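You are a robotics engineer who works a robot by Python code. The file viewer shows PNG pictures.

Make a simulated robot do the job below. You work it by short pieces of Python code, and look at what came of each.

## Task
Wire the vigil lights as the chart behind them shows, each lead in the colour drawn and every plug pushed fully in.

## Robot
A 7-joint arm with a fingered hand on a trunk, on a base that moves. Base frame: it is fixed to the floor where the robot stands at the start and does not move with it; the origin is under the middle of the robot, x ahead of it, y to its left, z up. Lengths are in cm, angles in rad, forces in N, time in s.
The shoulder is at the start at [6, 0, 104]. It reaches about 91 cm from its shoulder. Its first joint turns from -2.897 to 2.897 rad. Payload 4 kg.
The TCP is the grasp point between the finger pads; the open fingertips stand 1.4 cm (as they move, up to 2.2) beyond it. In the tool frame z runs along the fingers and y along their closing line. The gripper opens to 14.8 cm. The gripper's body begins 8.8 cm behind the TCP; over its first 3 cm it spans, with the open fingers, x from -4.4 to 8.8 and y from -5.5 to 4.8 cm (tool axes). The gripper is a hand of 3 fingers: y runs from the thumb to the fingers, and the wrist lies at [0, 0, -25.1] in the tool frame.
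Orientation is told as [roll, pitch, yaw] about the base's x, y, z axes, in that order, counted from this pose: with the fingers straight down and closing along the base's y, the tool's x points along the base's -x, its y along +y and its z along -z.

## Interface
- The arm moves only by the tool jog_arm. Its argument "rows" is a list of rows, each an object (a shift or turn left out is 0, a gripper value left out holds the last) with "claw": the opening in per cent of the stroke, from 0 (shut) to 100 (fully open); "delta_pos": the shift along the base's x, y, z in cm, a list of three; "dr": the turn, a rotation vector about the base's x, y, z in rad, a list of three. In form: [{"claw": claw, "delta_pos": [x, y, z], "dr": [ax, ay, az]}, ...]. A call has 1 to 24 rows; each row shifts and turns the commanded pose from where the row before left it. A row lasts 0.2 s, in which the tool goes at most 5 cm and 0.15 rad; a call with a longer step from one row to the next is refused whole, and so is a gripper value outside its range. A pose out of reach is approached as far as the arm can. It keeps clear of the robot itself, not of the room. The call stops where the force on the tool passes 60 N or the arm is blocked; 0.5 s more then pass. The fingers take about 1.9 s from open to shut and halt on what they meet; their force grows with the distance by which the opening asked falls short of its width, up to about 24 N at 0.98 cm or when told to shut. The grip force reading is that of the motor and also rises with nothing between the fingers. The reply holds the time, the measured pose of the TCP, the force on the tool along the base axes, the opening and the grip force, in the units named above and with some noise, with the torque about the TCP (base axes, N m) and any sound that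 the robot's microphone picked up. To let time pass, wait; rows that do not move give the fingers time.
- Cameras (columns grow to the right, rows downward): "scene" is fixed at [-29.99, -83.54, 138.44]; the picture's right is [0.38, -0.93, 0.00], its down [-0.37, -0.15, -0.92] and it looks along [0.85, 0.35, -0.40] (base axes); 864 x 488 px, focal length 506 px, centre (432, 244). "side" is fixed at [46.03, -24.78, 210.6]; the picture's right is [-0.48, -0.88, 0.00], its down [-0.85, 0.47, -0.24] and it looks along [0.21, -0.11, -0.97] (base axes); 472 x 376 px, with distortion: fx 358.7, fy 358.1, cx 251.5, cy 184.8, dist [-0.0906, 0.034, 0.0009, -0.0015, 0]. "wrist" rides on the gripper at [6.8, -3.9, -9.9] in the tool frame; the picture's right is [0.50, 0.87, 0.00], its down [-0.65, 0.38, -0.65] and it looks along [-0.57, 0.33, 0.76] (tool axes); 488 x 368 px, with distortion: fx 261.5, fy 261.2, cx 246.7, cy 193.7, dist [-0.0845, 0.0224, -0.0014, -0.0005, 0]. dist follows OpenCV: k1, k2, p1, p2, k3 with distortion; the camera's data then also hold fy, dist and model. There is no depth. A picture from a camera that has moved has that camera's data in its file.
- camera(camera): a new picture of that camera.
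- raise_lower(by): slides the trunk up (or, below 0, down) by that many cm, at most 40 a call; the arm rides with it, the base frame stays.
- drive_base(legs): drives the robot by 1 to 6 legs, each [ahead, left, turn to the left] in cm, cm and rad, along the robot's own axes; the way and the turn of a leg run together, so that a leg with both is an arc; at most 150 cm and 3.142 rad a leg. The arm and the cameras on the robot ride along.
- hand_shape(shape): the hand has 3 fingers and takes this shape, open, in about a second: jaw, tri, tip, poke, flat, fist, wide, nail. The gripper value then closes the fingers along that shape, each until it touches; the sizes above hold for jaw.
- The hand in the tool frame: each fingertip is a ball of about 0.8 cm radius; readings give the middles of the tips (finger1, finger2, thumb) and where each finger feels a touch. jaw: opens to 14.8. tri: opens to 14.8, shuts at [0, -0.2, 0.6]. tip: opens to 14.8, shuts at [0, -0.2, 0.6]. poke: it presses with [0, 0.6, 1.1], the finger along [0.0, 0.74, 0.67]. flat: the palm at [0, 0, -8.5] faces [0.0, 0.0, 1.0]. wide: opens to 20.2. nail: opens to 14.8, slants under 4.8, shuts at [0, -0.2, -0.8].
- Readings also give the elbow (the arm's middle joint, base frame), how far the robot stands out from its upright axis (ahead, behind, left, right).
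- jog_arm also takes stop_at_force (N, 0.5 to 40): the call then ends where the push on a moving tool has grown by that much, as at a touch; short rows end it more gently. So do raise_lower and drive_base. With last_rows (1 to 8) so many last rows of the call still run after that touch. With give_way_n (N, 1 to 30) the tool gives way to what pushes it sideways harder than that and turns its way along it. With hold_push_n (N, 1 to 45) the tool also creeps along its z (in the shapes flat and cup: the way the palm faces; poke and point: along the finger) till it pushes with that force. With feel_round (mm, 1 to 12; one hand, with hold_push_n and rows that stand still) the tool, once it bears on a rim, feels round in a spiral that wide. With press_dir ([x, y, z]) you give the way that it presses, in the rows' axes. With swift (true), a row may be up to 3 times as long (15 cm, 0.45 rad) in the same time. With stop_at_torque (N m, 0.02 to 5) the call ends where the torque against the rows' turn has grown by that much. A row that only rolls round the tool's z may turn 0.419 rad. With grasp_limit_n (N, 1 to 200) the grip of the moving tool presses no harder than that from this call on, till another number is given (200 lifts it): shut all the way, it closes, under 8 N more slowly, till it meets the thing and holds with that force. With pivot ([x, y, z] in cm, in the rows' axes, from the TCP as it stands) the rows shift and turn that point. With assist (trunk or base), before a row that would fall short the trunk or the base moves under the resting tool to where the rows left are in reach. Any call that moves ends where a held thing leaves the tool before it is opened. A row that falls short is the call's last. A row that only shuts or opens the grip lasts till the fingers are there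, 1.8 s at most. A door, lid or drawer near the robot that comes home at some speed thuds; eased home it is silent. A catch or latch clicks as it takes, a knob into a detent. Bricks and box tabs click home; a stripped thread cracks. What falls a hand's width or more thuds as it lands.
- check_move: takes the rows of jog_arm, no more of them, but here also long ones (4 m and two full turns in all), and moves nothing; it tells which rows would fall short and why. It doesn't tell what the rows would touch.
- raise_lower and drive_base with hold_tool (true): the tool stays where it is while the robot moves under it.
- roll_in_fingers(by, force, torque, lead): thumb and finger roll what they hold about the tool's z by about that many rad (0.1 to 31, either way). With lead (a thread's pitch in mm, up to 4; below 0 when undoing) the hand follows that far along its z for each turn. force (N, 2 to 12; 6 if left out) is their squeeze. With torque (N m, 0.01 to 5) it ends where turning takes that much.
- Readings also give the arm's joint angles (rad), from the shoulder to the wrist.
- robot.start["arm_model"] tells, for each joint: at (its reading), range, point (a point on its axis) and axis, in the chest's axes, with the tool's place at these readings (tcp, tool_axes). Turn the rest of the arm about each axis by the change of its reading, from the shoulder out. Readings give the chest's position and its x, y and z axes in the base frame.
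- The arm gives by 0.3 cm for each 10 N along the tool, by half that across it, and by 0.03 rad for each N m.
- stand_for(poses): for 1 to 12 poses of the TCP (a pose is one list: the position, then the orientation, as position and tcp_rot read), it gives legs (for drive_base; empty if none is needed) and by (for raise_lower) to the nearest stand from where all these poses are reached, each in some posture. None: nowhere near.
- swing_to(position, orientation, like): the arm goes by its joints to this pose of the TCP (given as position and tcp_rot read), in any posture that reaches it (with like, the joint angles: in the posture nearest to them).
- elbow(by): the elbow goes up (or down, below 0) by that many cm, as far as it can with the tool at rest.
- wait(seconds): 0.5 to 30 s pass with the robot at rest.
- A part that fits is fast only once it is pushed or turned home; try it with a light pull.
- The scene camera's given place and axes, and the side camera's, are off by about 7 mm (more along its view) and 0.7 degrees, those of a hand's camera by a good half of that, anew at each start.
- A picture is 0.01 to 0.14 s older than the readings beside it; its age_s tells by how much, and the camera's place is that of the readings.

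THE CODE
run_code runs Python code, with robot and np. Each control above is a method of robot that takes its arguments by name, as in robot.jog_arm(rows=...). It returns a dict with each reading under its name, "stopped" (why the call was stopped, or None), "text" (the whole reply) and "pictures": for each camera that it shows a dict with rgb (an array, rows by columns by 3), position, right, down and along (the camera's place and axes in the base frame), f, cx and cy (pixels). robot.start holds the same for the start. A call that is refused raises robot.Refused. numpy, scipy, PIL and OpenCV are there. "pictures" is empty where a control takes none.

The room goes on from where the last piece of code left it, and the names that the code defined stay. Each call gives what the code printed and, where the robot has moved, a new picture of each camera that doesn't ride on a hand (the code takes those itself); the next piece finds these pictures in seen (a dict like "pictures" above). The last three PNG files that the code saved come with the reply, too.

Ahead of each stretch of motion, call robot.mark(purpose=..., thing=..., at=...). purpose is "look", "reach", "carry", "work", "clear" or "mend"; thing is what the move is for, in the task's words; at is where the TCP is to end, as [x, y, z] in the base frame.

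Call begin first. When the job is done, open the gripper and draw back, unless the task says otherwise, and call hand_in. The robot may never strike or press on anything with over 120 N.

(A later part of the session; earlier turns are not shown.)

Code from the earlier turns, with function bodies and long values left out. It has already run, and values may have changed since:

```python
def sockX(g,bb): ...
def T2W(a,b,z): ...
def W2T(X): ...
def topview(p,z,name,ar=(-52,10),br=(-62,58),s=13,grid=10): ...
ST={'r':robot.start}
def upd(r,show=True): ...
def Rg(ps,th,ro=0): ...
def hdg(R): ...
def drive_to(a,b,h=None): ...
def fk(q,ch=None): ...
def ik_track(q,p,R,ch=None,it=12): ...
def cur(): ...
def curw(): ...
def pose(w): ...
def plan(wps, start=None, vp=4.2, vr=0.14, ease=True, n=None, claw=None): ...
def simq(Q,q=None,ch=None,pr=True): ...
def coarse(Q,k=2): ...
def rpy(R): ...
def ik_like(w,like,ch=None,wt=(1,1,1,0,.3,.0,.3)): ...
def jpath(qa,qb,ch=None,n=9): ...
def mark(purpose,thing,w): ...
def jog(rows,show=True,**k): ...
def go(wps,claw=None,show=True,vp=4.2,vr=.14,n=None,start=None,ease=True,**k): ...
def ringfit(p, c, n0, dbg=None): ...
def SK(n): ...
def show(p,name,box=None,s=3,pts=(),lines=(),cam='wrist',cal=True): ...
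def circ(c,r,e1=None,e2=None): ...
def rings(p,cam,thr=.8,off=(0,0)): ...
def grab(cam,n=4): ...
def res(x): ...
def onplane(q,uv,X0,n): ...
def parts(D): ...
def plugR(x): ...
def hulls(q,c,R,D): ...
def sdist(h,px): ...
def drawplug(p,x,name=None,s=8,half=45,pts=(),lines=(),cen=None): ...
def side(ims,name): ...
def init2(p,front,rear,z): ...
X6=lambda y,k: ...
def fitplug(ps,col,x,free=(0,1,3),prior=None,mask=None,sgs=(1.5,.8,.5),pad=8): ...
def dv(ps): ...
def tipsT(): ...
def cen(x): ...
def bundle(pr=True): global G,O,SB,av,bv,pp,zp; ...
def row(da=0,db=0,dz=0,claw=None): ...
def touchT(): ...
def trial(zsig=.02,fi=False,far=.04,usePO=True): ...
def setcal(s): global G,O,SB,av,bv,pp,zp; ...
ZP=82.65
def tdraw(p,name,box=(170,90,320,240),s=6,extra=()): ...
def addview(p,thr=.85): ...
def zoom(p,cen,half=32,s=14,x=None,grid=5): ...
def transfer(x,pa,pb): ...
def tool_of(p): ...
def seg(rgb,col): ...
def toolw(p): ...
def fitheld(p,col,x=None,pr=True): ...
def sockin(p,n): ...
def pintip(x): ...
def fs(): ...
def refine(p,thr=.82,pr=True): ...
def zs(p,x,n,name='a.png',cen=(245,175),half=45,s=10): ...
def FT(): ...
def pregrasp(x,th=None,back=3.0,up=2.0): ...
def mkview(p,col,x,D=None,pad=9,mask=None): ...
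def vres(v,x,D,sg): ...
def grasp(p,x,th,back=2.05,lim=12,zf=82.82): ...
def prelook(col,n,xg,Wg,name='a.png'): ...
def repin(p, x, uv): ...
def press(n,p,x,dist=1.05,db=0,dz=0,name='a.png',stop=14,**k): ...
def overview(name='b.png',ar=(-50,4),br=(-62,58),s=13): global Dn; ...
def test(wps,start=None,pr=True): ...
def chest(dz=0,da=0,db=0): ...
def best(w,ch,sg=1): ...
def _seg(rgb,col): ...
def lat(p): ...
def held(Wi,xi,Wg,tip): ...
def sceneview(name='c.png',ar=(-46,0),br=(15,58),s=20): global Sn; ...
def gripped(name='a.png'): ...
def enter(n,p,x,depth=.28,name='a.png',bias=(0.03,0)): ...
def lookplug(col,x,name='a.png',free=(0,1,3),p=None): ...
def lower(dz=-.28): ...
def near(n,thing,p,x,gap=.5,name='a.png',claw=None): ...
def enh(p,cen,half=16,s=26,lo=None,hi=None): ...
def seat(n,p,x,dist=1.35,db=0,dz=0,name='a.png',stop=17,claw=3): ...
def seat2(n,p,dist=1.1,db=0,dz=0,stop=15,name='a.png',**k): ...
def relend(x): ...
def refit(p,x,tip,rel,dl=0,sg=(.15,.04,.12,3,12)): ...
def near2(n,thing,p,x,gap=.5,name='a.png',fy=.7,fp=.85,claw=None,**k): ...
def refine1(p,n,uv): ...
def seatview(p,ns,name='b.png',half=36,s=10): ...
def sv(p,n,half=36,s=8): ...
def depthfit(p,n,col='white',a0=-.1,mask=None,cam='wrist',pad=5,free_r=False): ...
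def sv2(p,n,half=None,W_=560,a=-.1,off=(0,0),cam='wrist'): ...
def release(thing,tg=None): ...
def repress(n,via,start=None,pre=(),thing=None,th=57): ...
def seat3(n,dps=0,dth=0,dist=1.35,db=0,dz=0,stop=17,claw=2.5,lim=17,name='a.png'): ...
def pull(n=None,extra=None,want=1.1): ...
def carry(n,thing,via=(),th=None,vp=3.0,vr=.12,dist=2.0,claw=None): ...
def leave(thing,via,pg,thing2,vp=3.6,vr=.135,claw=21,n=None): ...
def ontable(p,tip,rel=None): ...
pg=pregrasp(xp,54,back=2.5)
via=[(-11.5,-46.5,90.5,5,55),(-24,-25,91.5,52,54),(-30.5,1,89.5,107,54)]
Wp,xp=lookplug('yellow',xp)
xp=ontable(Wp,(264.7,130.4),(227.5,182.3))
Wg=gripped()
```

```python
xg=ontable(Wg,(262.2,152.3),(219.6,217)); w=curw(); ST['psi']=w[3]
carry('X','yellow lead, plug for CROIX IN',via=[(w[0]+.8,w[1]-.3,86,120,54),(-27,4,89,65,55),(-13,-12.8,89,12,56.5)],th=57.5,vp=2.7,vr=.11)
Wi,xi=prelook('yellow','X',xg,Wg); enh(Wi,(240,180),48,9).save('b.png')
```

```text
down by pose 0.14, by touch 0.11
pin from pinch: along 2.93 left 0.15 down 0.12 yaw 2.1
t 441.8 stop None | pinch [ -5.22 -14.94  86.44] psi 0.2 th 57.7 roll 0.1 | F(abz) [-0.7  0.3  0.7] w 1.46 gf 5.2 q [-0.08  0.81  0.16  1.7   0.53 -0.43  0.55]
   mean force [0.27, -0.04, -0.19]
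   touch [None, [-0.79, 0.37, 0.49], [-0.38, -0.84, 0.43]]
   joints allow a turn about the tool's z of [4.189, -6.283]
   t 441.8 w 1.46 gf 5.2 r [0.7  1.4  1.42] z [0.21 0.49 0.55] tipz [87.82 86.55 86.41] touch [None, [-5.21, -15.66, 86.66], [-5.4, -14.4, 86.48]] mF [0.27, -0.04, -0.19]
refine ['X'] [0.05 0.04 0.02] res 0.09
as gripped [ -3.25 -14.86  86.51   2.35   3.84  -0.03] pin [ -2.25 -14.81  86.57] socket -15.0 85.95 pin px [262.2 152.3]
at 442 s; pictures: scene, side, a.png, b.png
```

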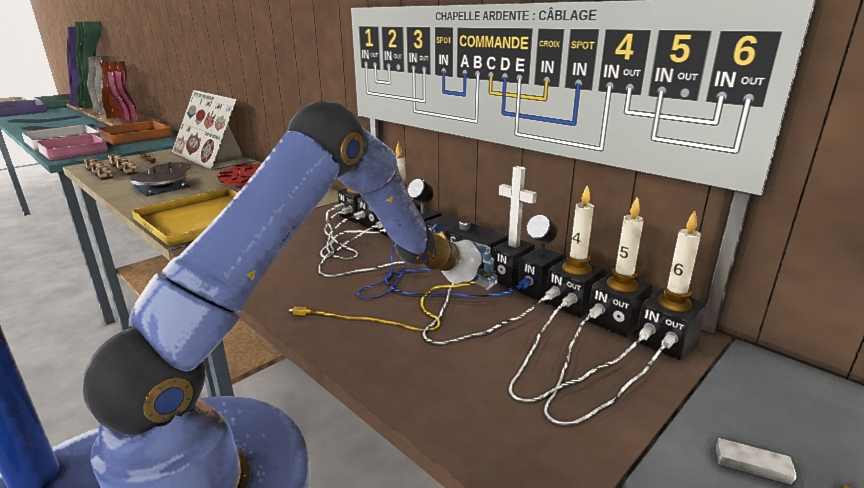

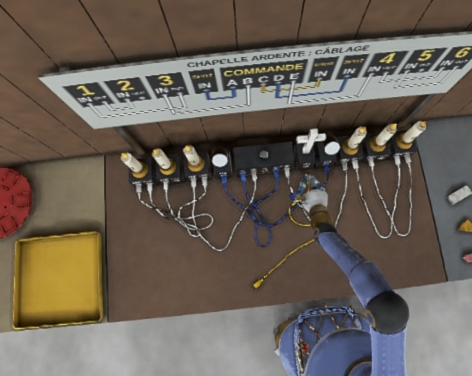

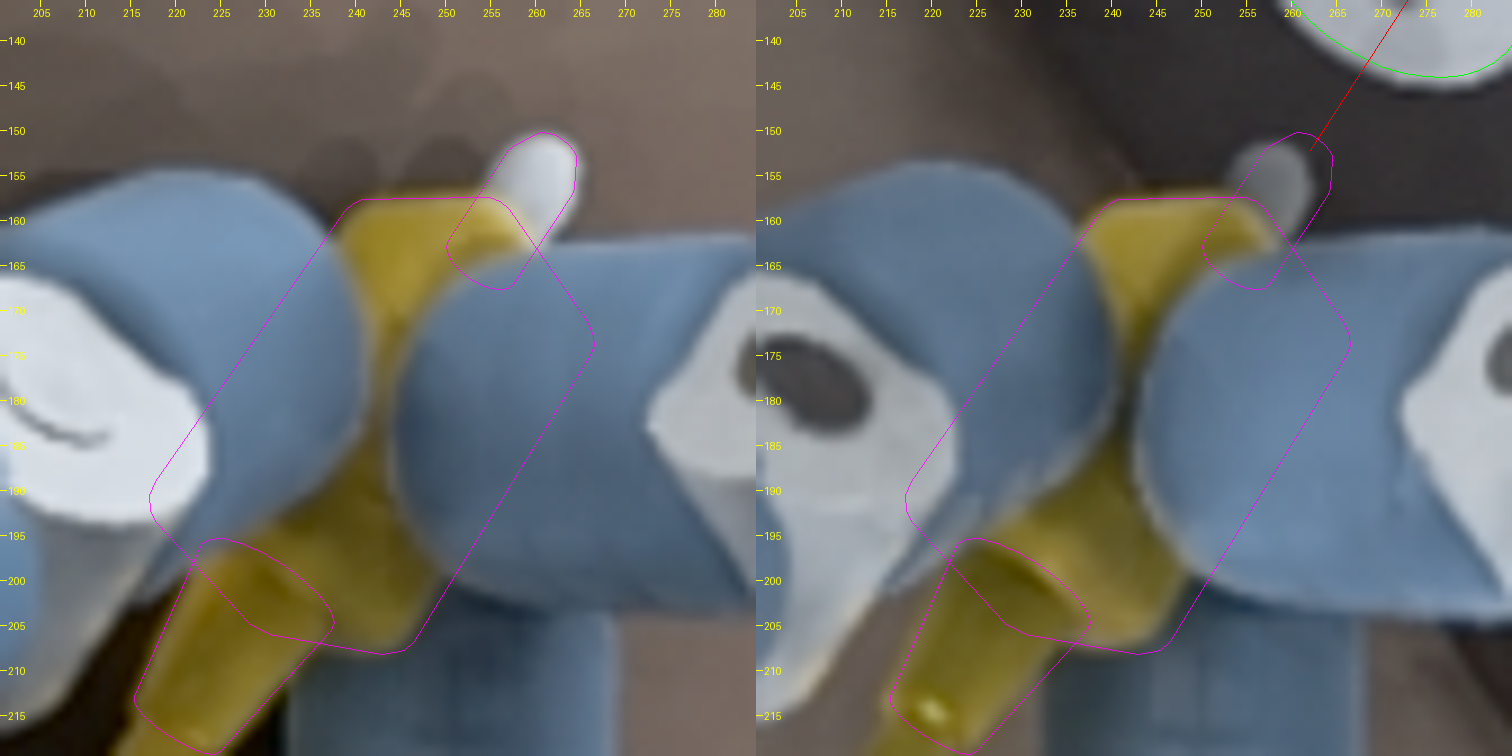

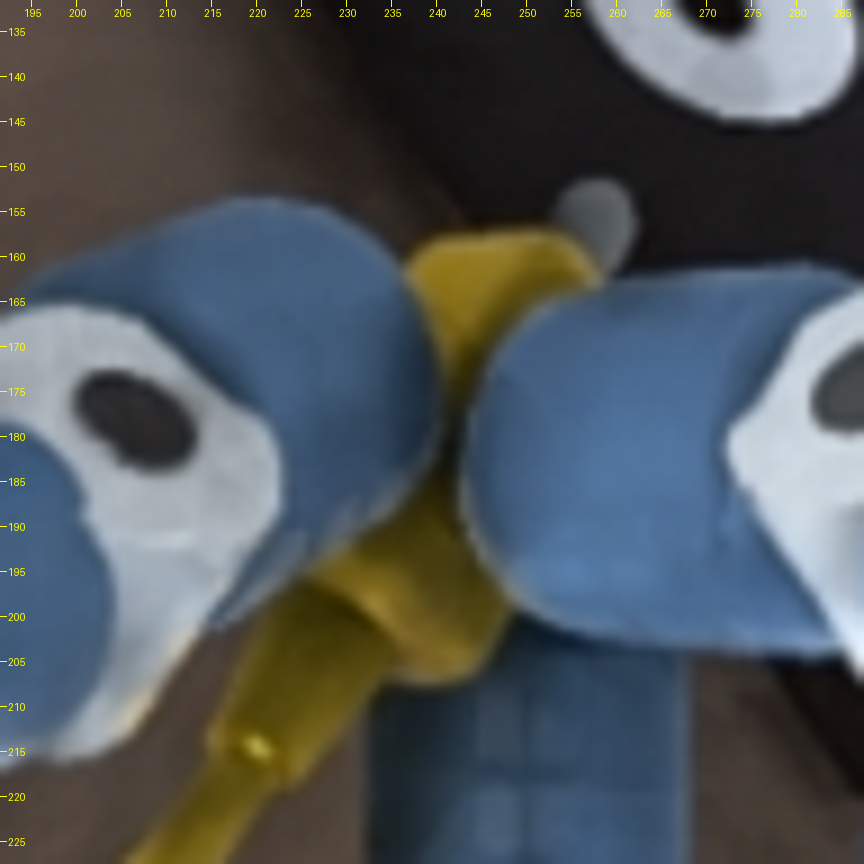

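```python
xi=refit(Wi,xi,(259.4,153.2),(219.0,216.3),dl=0.07)
Wn,xn=near2('X','yellow lead, plug for CROIX IN',Wi,xi); enh(Wn,(258,150),18,22).save('b.png')
```

```text
change slide/lat/up/yaw/pitch [-0.08 -0.   -0.02 -1.05 -2.71] pose [ -3.32 -14.83  86.39   1.3    1.14  -0.03] pin [ -2.32 -14.8   86.41] +- [0.04 0.04 0.05] from pinch [ 2.86  0.18 -0.09] res [ 0.  -0.1  0.1 -0. ]
shift [ 1.82 -0.15 -0.41] turn -0.9 -1.0
t 443.0 stop None | pinch [ -3.14 -15.08  86.15] psi -0.5 th 56.5 roll 0.3 | F(abz) [0.2 1.1 0.1] w 1.47 gf 4.7 q [-0.12  0.85  0.1   1.59  0.61 -0.35  0.51]
   touch [None, [-0.94, 0.3, 0.49], [-0.32, -0.92, 0.52]]
   joints allow a turn about the tool's z of [4.189, -6.283]
   t 443.0 w 1.47 gf 4.7 r [0.7  1.4  1.42] z [0.21 0.49 0.55] tipz [87.52 86.25 86.12] touch [None, [-3.23, -15.81, 86.22], [-3.23, -14.45, 86.15]] mF None
plug [ -1.2  -15.07  85.83   0.49   0.02   0.36] pin [ -0.2  -15.06  85.83] socket -15.0 85.95 pin px [259.4 153.2] rel px [219.  216.3]
at 443 s; pictures: scene, side, a.png, b.png
```

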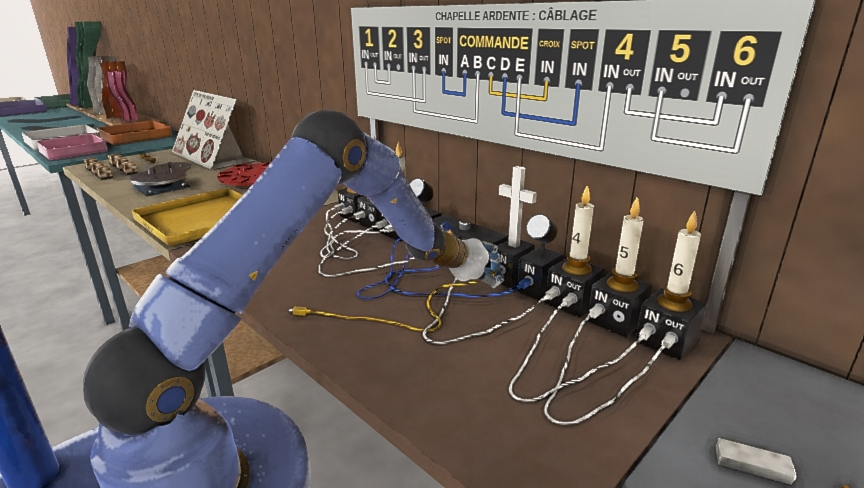

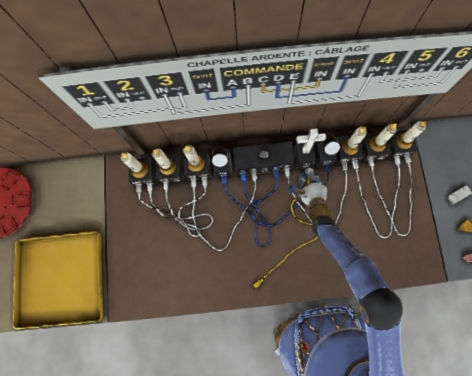

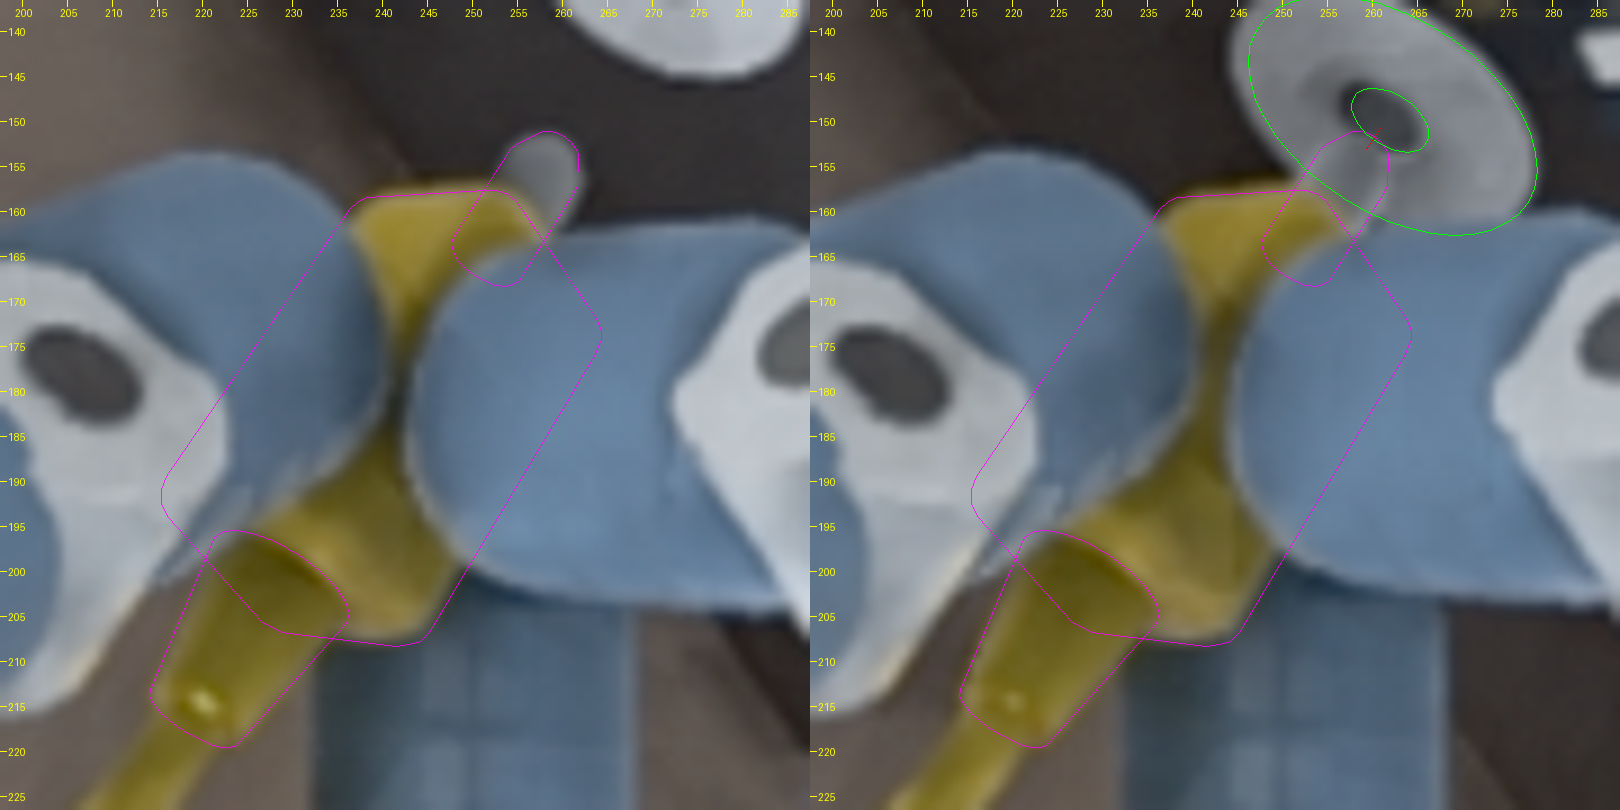

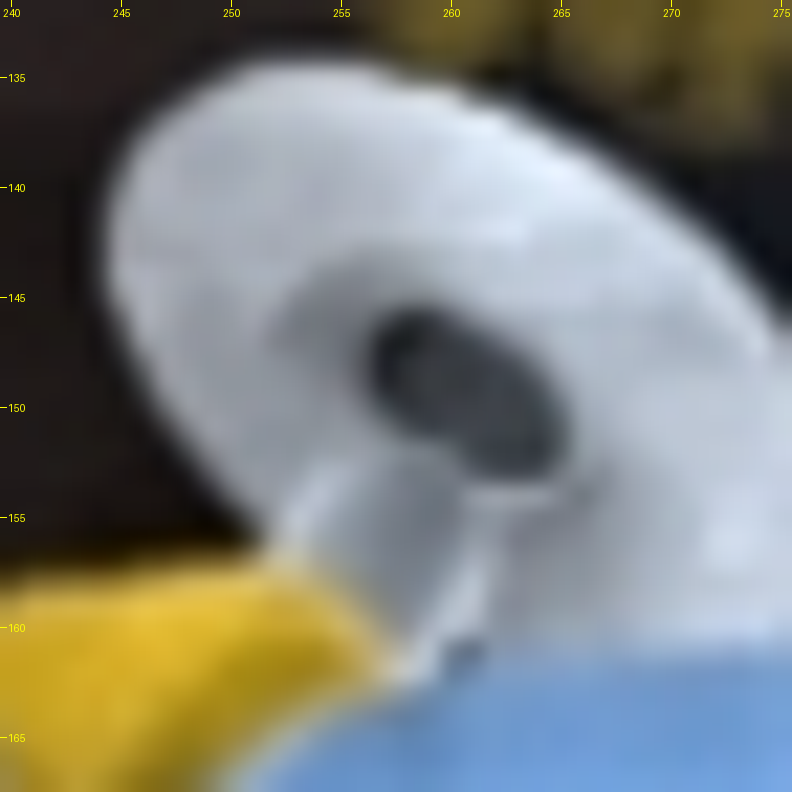

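```python
Wn=refine(grab('wrist',4),.8); print(toolw(Wn).round(2), curw().round(2)); enh(Wn,(258,150),18,22).save('b.png')
```

```text
[ -3.07 -15.2   85.97  -0.6   56.52   0.32] [ -3.14 -15.08  86.15  -0.5   56.52   0.3 ]
at 443 s; pictures: b.png
```

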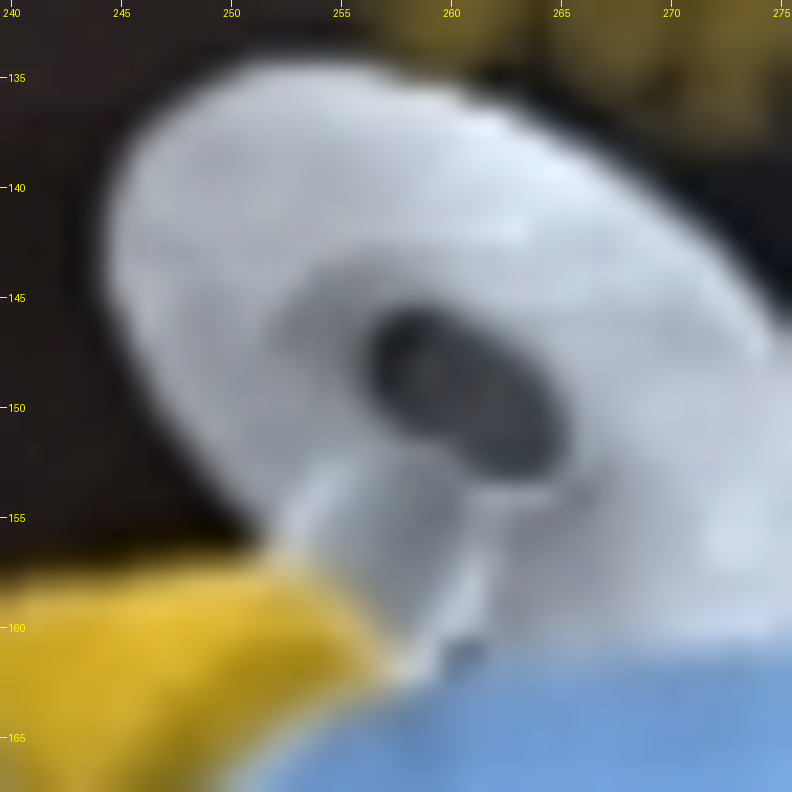

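```python
Wn2=refine1(Wn,'X',(260.8,149.5)); xn2=transfer(xi,Wi,Wn2); xn2=repin(Wn2,xn2,(259.4,153.4)); print(pintip(xn2).round(2))
We,xe=enter('X',Wn2,xn2,bias=(0,0.02)); enh(We,(256,154),18,22).save('b.png')
```

```text
refine1 [ 0.01 -0.05  0.05]
[ -0.21 -15.11  85.89]
shift [0.21 0.11 0.08]
t 445.0 stop None | pinch [ -2.93 -15.26  86.15] psi -0.5 th 56.5 roll 0.3 | F(abz) [-0.8  0.5 -0.2] w 1.46 gf 5.6 q [-0.12  0.86  0.1   1.58  0.61 -0.34  0.51]
   mean force [-1.27, 0.92, -0.25]
   touch [None, [-0.85, 0.15, 0.46], [-0.08, -1.13, 0.57]]
   joints allow a turn about the tool's z of [4.189, -6.283]
   t 445.0 w 1.46 gf 5.6 r [0.7  1.23 1.29] z [0.21 0.48 0.49] tipz [87.52 86.34 86.28] touch [None, [-3.04, -15.81, 86.24], [-2.92, -14.32, 86.21]] mF [-1.27, 0.92, -0.25]
F [-1.5  0.4 -0.2]
pin [ -0.   -15.09  85.92]
at 445 s; pictures: scene, side, a.png, b.png
```

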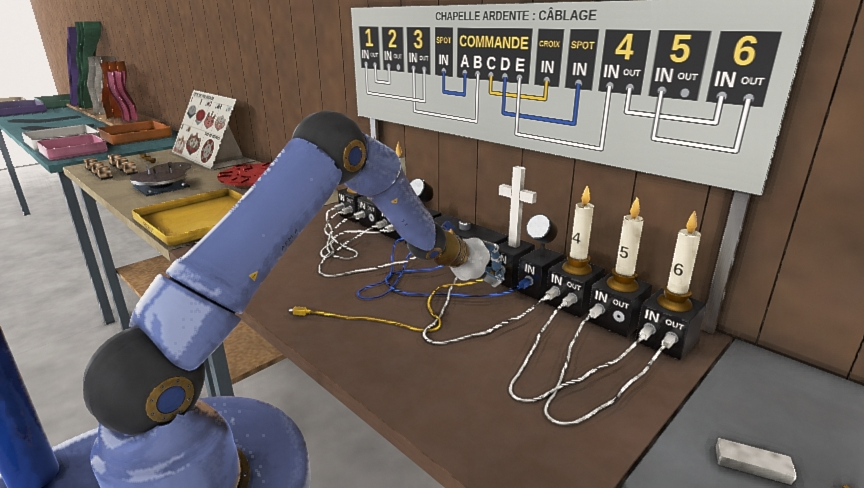

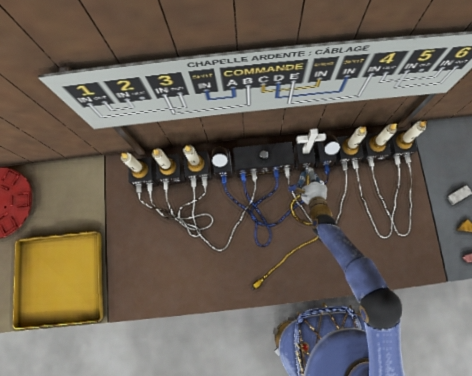

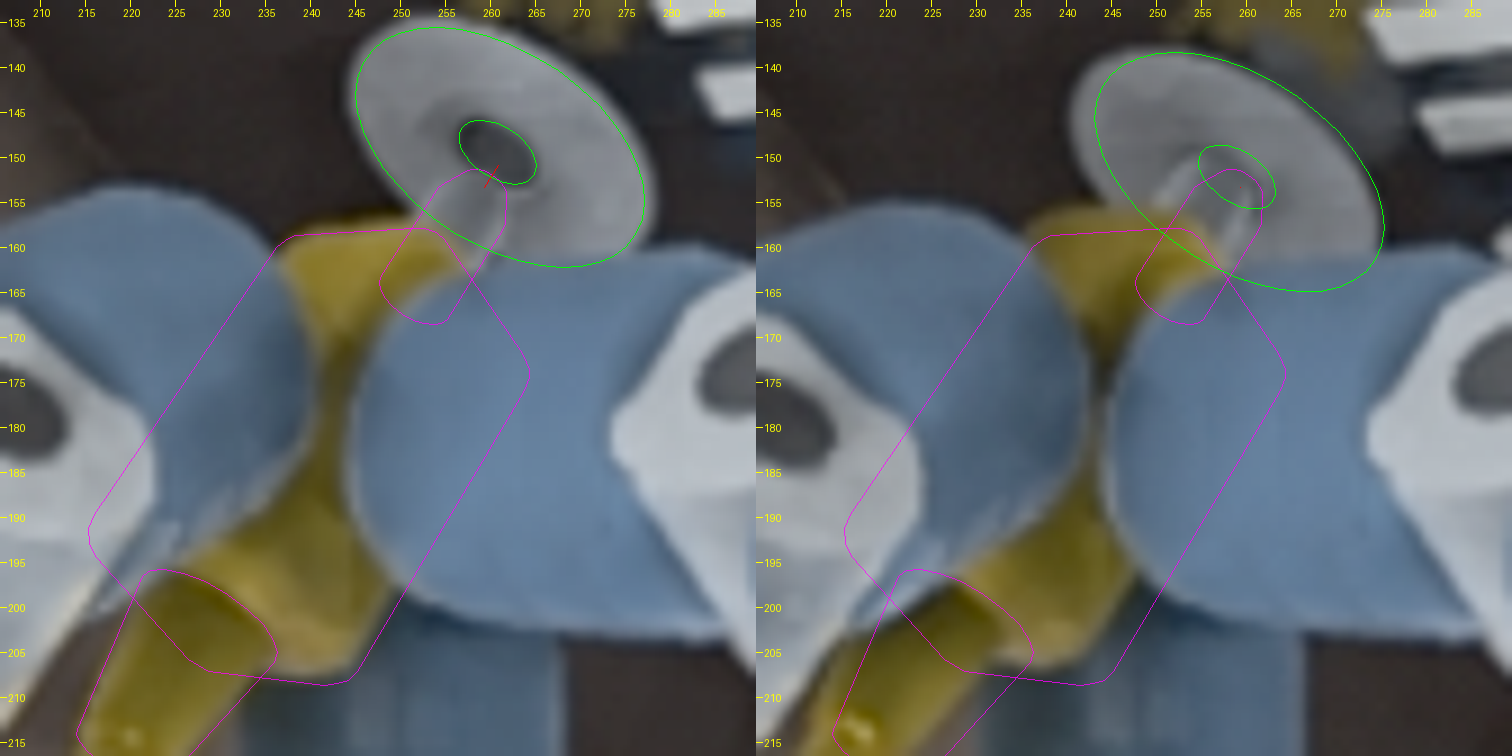

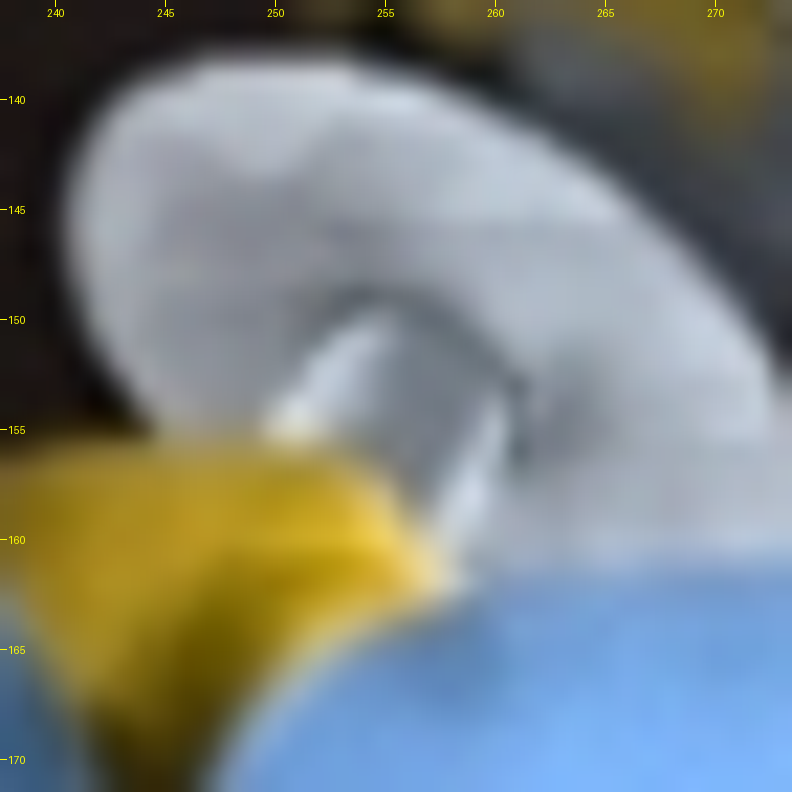

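```python
Ws=seat3('X',dist=1.55,dz=.03,db=.14)
```

```text
t 448.9 stop None | pinch [ -1.71 -15.18  86.37] psi -0.5 th 56.5 roll 0.2 | F(abz) [-13.3  -1.8   4.3] w 1.33 gf 17.1 q [-0.14  0.88  0.06  1.52  0.65 -0.3   0.48]
   mean force [-12.66, 3.12, 3.83]
   touch [[-0.14, -0.15, 0.74], [-0.81, 0.1, 0.53], [-0.11, -1.06, 0.44]]
   joints allow a turn about the tool's z of [4.189, -6.283]
   heard snap
   t 448.9 w 1.33 gf 17.1 r [0.11 1.2  1.18] z [-0.08  0.35  0.46] tipz [87.35 86.48 86.52] touch [[-1.32, -15.12, 86.7], [-1.76, -15.67, 86.43], [-1.8, -14.32, 86.51]] mF [-12.66, 3.12, 3.83]
F [-12.9  -2.    3.8] heard snap
pull [ 0.4 -1.3  2.6] [ 2.8 -2.   2.3] None [ -2.06 -15.01  86.23  -0.54  56.83   0.17]
at 451 s; pictures: scene, side, a.png
```

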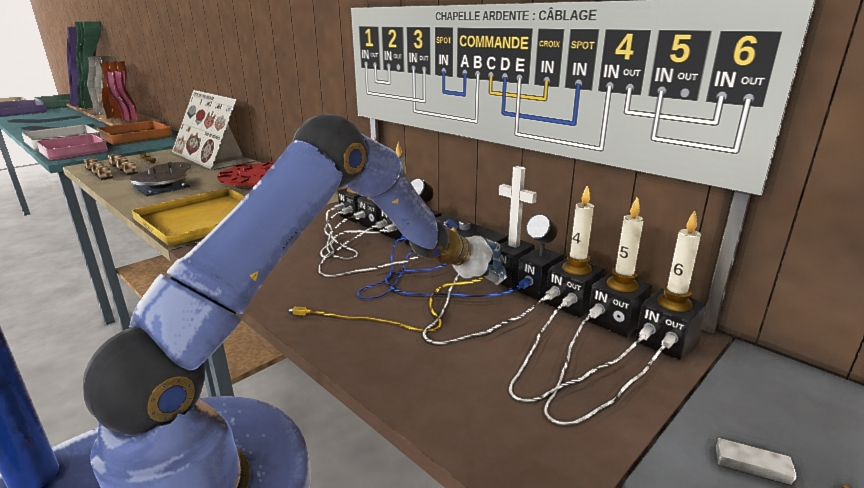

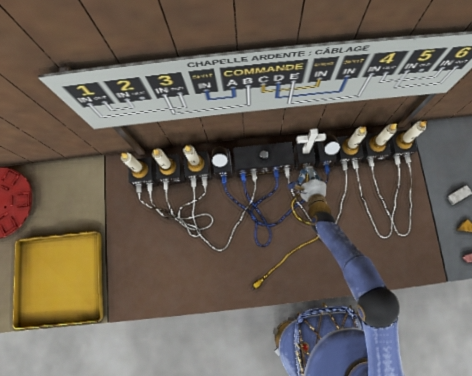

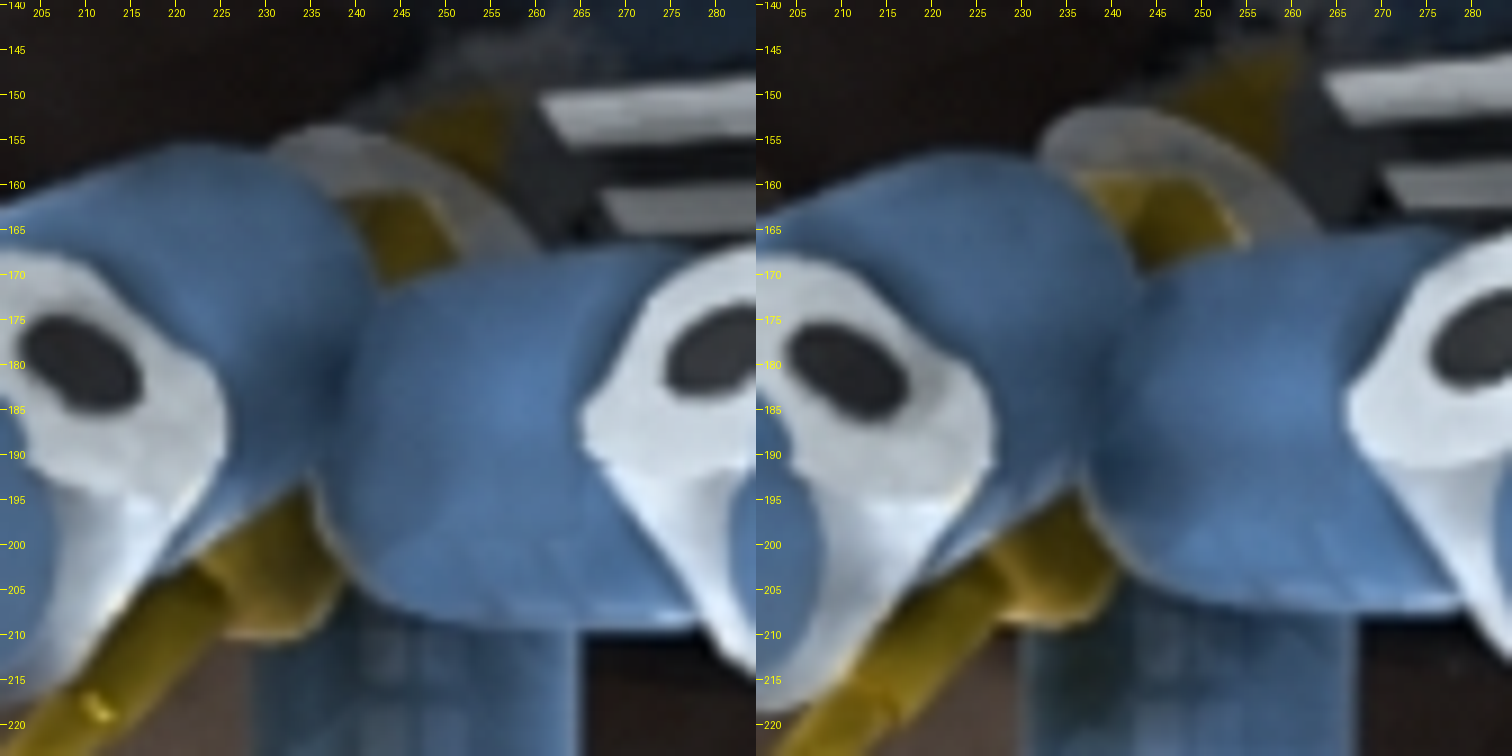

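```python
overview('b.png',ar=(-48,2),br=(-24,22),s=20)
sceneview('c.png',ar=(-48,2),br=(-24,22),s=20)
```

```text
at 451 s; pictures: b.png, c.png
```

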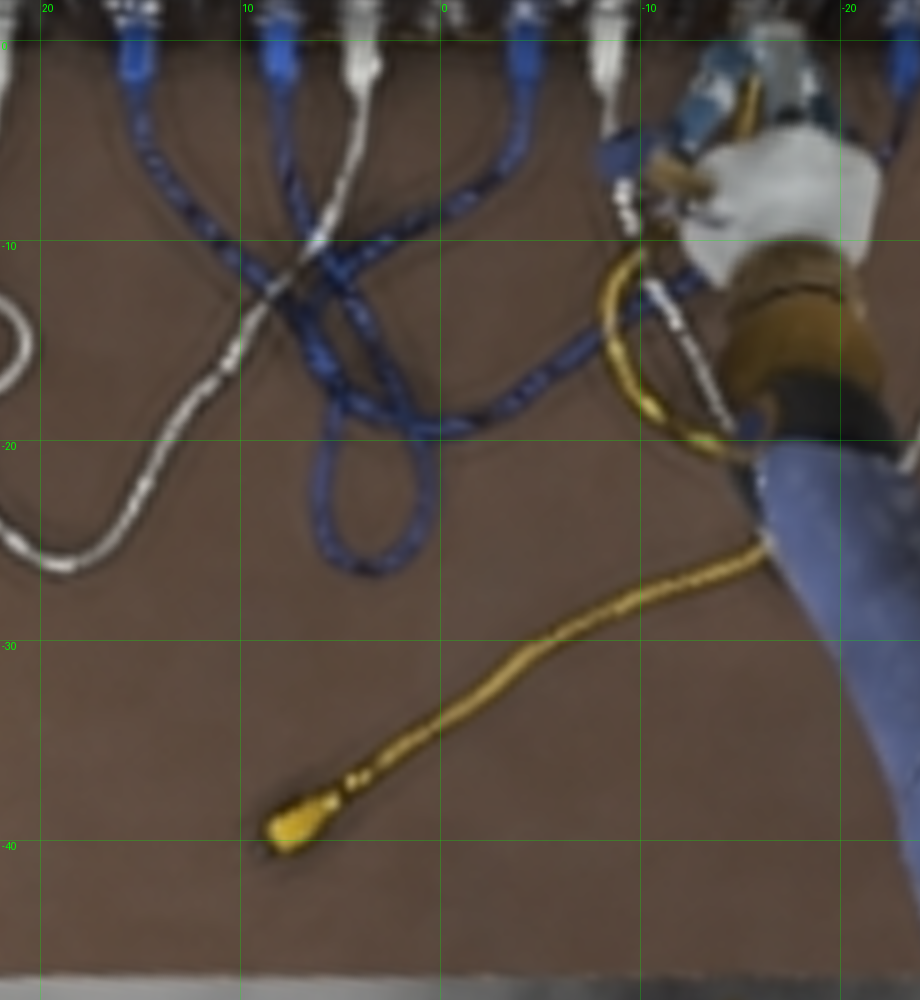

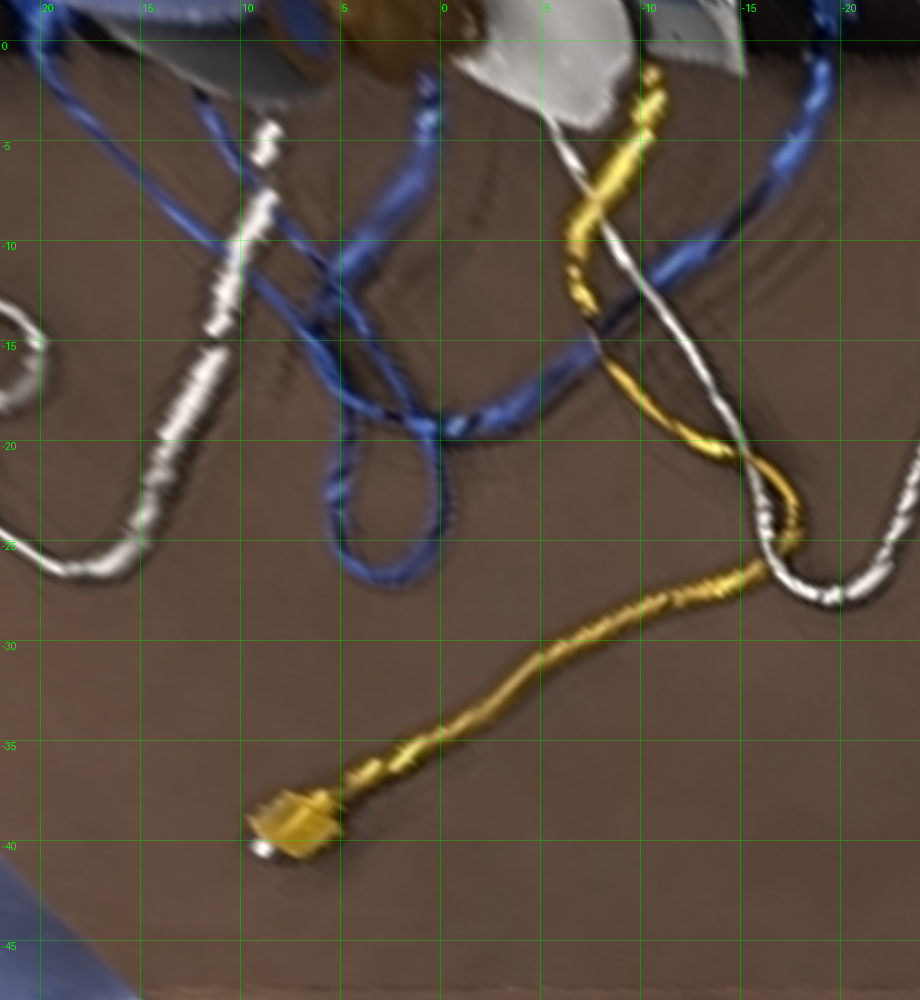

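```python
ps=123; xp=np.array([-39.9,8.25,ZP,ps,0,0]); pg=pregrasp(xp,54,back=2.5); print(np.round(pg,2))
ST['psi']=curw()[3]
via=[(-11.5,-14.5,90.5,8,55),(-24,-7,90.5,60,54),(-33.5,0,87.5,108,54)]
Q=test(via+[pg])
gp=xp[:2]-2.05*dv(ps)
Q=test(via+[pg,(*gp,82.8,ps,54),(gp[0]+.8,gp[1]-.1,86,115,54),(-27,4.5,89,60,55),(-13,.5,89,10,56.5),(-5.2,-.15,86.4,0,57.5),(-2,0,86.2,0,54)])
```

```text
[-37.45   4.48  84.9  123.    54.  ]
0 [ -2.1 -15.   86.2  -0.5  56.8   0.2] [-0.14  0.88  0.08  1.53  0.64 -0.32  0.49] 0.000 elb [-47. -20. 122.]
3 [-11.5 -14.5  90.5   7.9  55.    0. ] [ 0.07  0.6   0.3   1.93  0.35 -0.36  0.6 ] 0.000 elb [-53. -25. 129.]
6 [-18.6 -11.4  90.5  31.7  54.3   0. ] [ 0.58  0.63  0.78  2.11 -0.32 -0.28  0.74] 0.000 elb [-55. -34. 129.]
9 [-23.1  -7.7  90.5  55.5  54.    0. ] [ 0.91  0.99  1.23  2.06 -0.76  0.1   0.64] 0.000 elb [-55. -45. 121.]
12 [-27.8  -4.5  89.9  79.3  54.    0. ] [ 0.94  1.37  1.47  1.94 -0.81  0.59  0.28] 0.000 elb [-52. -49. 110.]
15 [-32.4  -1.   88.  103.1  54.    0. ] [ 0.79  1.54  1.54  1.78 -0.74  0.95 -0.05] 0.000 elb [-49. -46. 105.]
18 [-37.4   4.5  84.9 123.   54.    0. ] [ 0.57  1.62  1.53  1.66 -0.73  1.14 -0.24] 0.000 elb [-45. -40. 102.]
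18 rows; every row is in reach

0 [ -2.1 -15.   86.2  -0.5  56.8   0.2] [-0.14  0.88  0.08  1.53  0.64 -0.32  0.49] 0.000 elb [-47. -20. 122.]
3 [-11.5 -14.5  90.5   8.   55.    0. ] [ 0.07  0.6   0.3   1.93  0.35 -0.36  0.6 ] 0.000 elb [-53. -25. 129.]
6 [-18.6 -11.4  90.5  31.7  54.3   0. ] [ 0.58  0.63  0.78  2.11 -0.32 -0.28  0.74] 0.000 elb [-55. -35. 129.]
9 [-23.1  -7.7  90.5  55.5  54.    0. ] [ 0.91  0.99  1.23  2.06 -0.76  0.1   0.64] 0.000 elb [-55. -45. 121.]
12 [-27.8  -4.5  89.9  79.4  54.    0. ] [ 0.94  1.37  1.47  1.94 -0.81  0.59  0.28] 0.000 elb [-52. -49. 110.]
15 [-32.4  -0.9  88.  103.2  54.    0. ] [ 0.79  1.54  1.54  1.78 -0.74  0.95 -0.05] 0.000 elb [-49. -46. 105.]
18 [-38.    5.3  84.2 123.   54.    0. ] [ 0.55  1.62  1.51  1.67 -0.74  1.11 -0.23] 0.000 elb [-44. -39. 102.]
21 [-36.2   6.2  87.2 103.1  54.1   0. ] [ 0.67  1.5   1.49  1.89 -0.81  0.75  0.11] 0.000 elb [-46. -43. 106.]
24 [-31.5   5.4  88.7  79.2  54.5   0. ] [ 0.71  1.21  1.33  2.04 -0.92  0.28  0.56] 0.000 elb [-48. -43. 115.]
27 [-26.    4.2  89.   55.4  55.1   0. ] [ 0.36  0.71  0.81  2.11 -0.67 -0.28  0.92] 0.000 elb [-52. -30. 128.]
30 [-20.4   2.4  89.   31.6  55.7   0. ] [-0.12  0.59  0.36  2.07 -0.01 -0.44  0.82] 0.000 elb [-54. -21. 130.]
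33 [-11.9   0.4  88.8   7.8  56.7   0. ] [-0.54  0.71 -0.08  1.77  0.75 -0.39  0.58] 0.000 elb [-53. -12. 127.]
36 [-2.   0.  86.2  0.  54.   0. ] [-0.59  1.01 -0.27  1.24  1.85 -0.22 -0.35] 0.000 elb [-49.  -8. 119.]
36 rows; every row is in reach
at 451 s; pictures: scene, side
```

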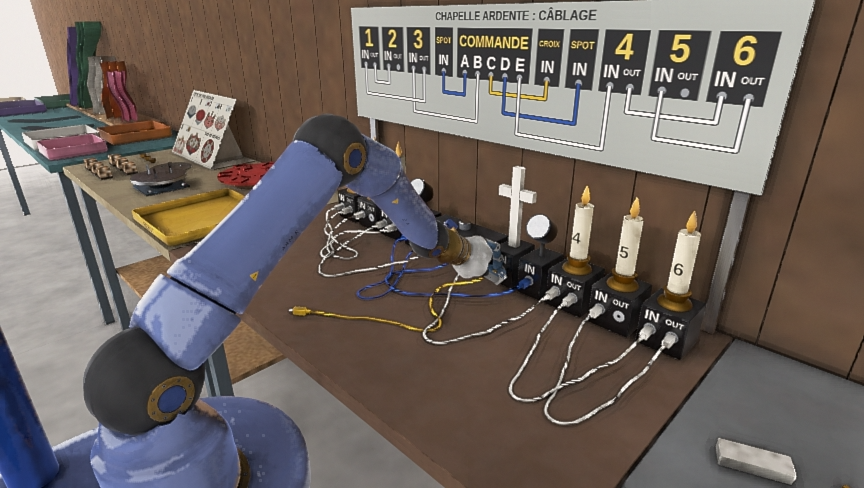

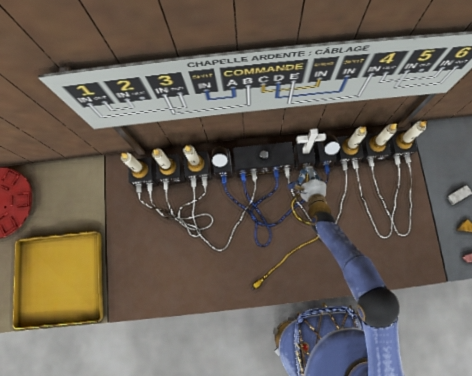

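```python
ST['psi']=curw()[3]
leave('yellow lead, plug in CROIX IN',via,pg,'yellow lead, plug for C',n='X')
Wp,xp=lookplug('yellow',xp)
```

```text
t 457.1 stop None | pinch [-37.39   4.44  84.74] psi 122.9 th 53.7 roll 0.1 | F(abz) [ 0.8  0.1 -1.2] w 3.04 gf 0.2 q [ 0.56  1.57  1.49  1.66 -0.68  1.11 -0.26]
   joints allow a turn about the tool's z of [4.363, -2.967]
plug [-40.09   8.02  82.65 130.23   0.     0.  ] rms 0.11 tool(cam) [-37.24   4.34  84.84 122.82  53.81   0.13] read [-37.39   4.44  84.74 122.88  53.68   0.14]
model pin px [256.2 122.1] relief end px [224.  176.8]
at 457 s; pictures: scene, side, c.png, a.png
```

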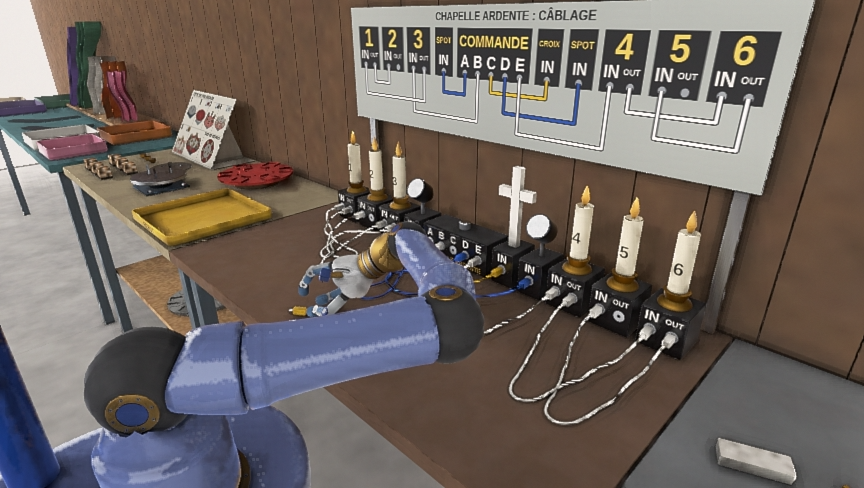

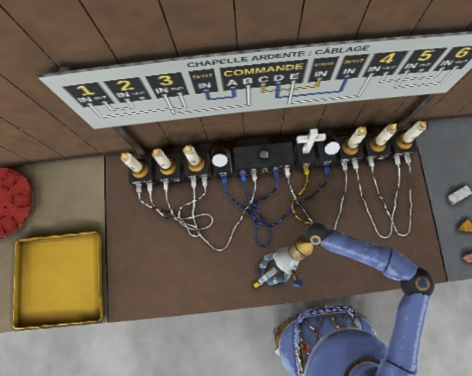

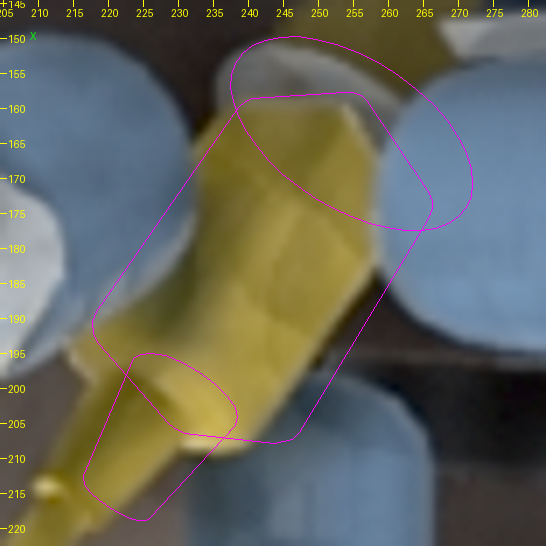

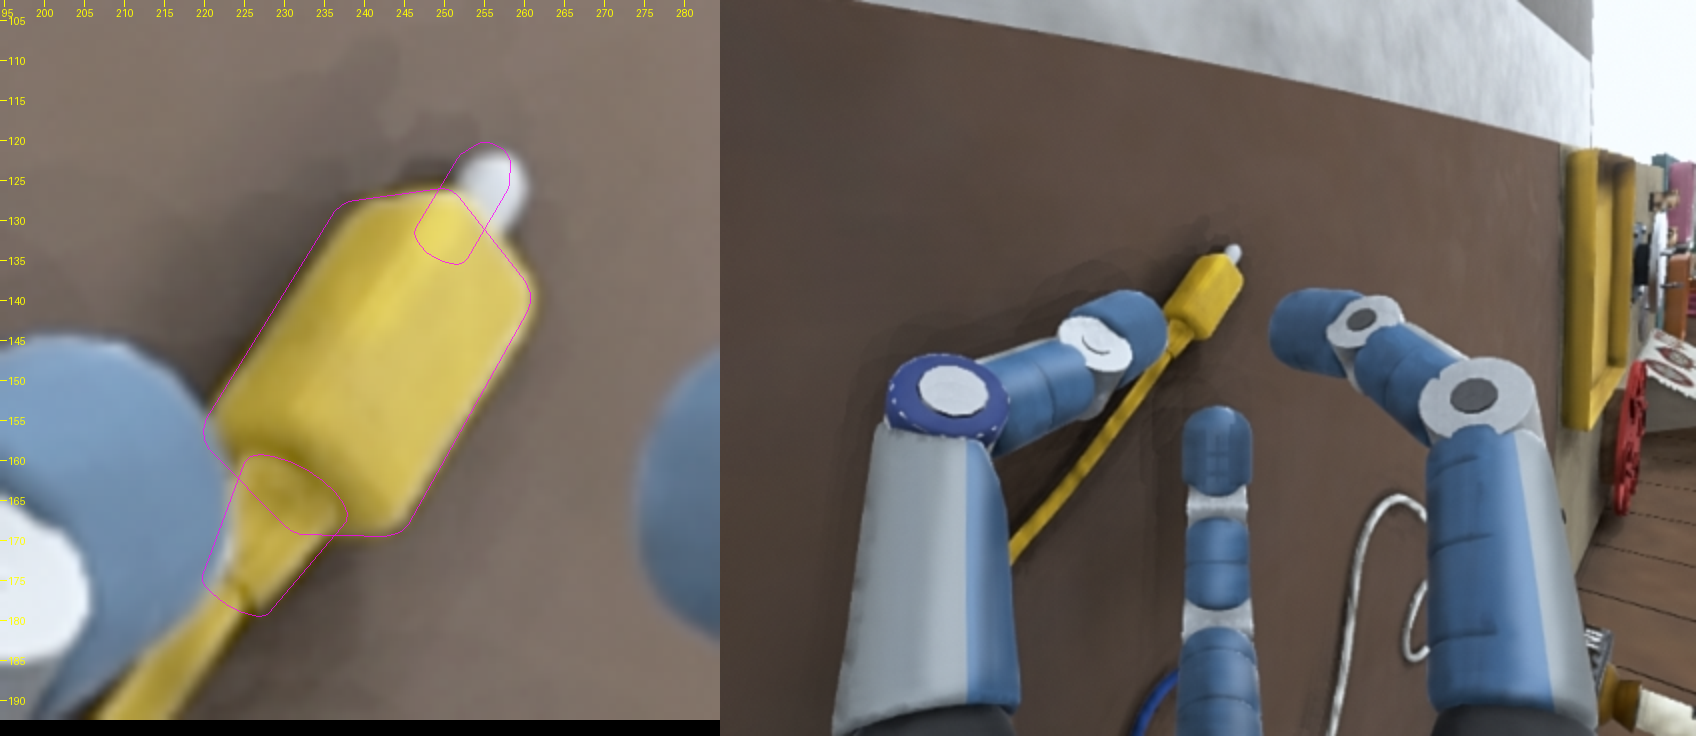

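```python
xp=ontable(Wp,(257.4,122.9),(223.2,176.3)); print(np.round(xp,2))
grasp(Wp,xp,54,back=2.05,zf=82.78); Wg=gripped(); enh(Wg,(238,185),45,9).save('b.png')
```

```text
pin from pinch: along 5.64 left 0.45 down 2.14 yaw 5.0
[-40.06   8.05  82.7  127.86   0.     0.  ]
t 459.8 stop None | pinch [-39.17   6.42  82.99] psi 127.9 th 53.8 roll 0.2 | F(abz) [ 0.  -0.3  0.9] w 1.53 gf 8.3 q [ 0.49  1.6   1.46  1.63 -0.68  1.13 -0.31]
   mean force [0.16, -0.08, 0.04]
   touch [[0.0, 0.53, 0.97], [-0.87, 0.37, 0.53], [-0.19, -0.9, 0.49]]
   joints allow a turn about the tool's z of [4.363, -2.967]
   t 459.8 w 1.53 gf 8.3 r [0.6  1.43 1.38] z [0.2  0.52 0.57] tipz [84.25 83.16 82.99] touch [[-39.33, 7.38, 83.53], [-38.58, 6.89, 83.12], [-39.68, 5.96, 83.11]] mF [0.16, -0.08, 0.04]
[ 0.2 -0.   0. ]
model pin px [263.7 151.8] relief end px [220.9 212.3]
at 460 s; pictures: scene, side, a.png, b.png
```

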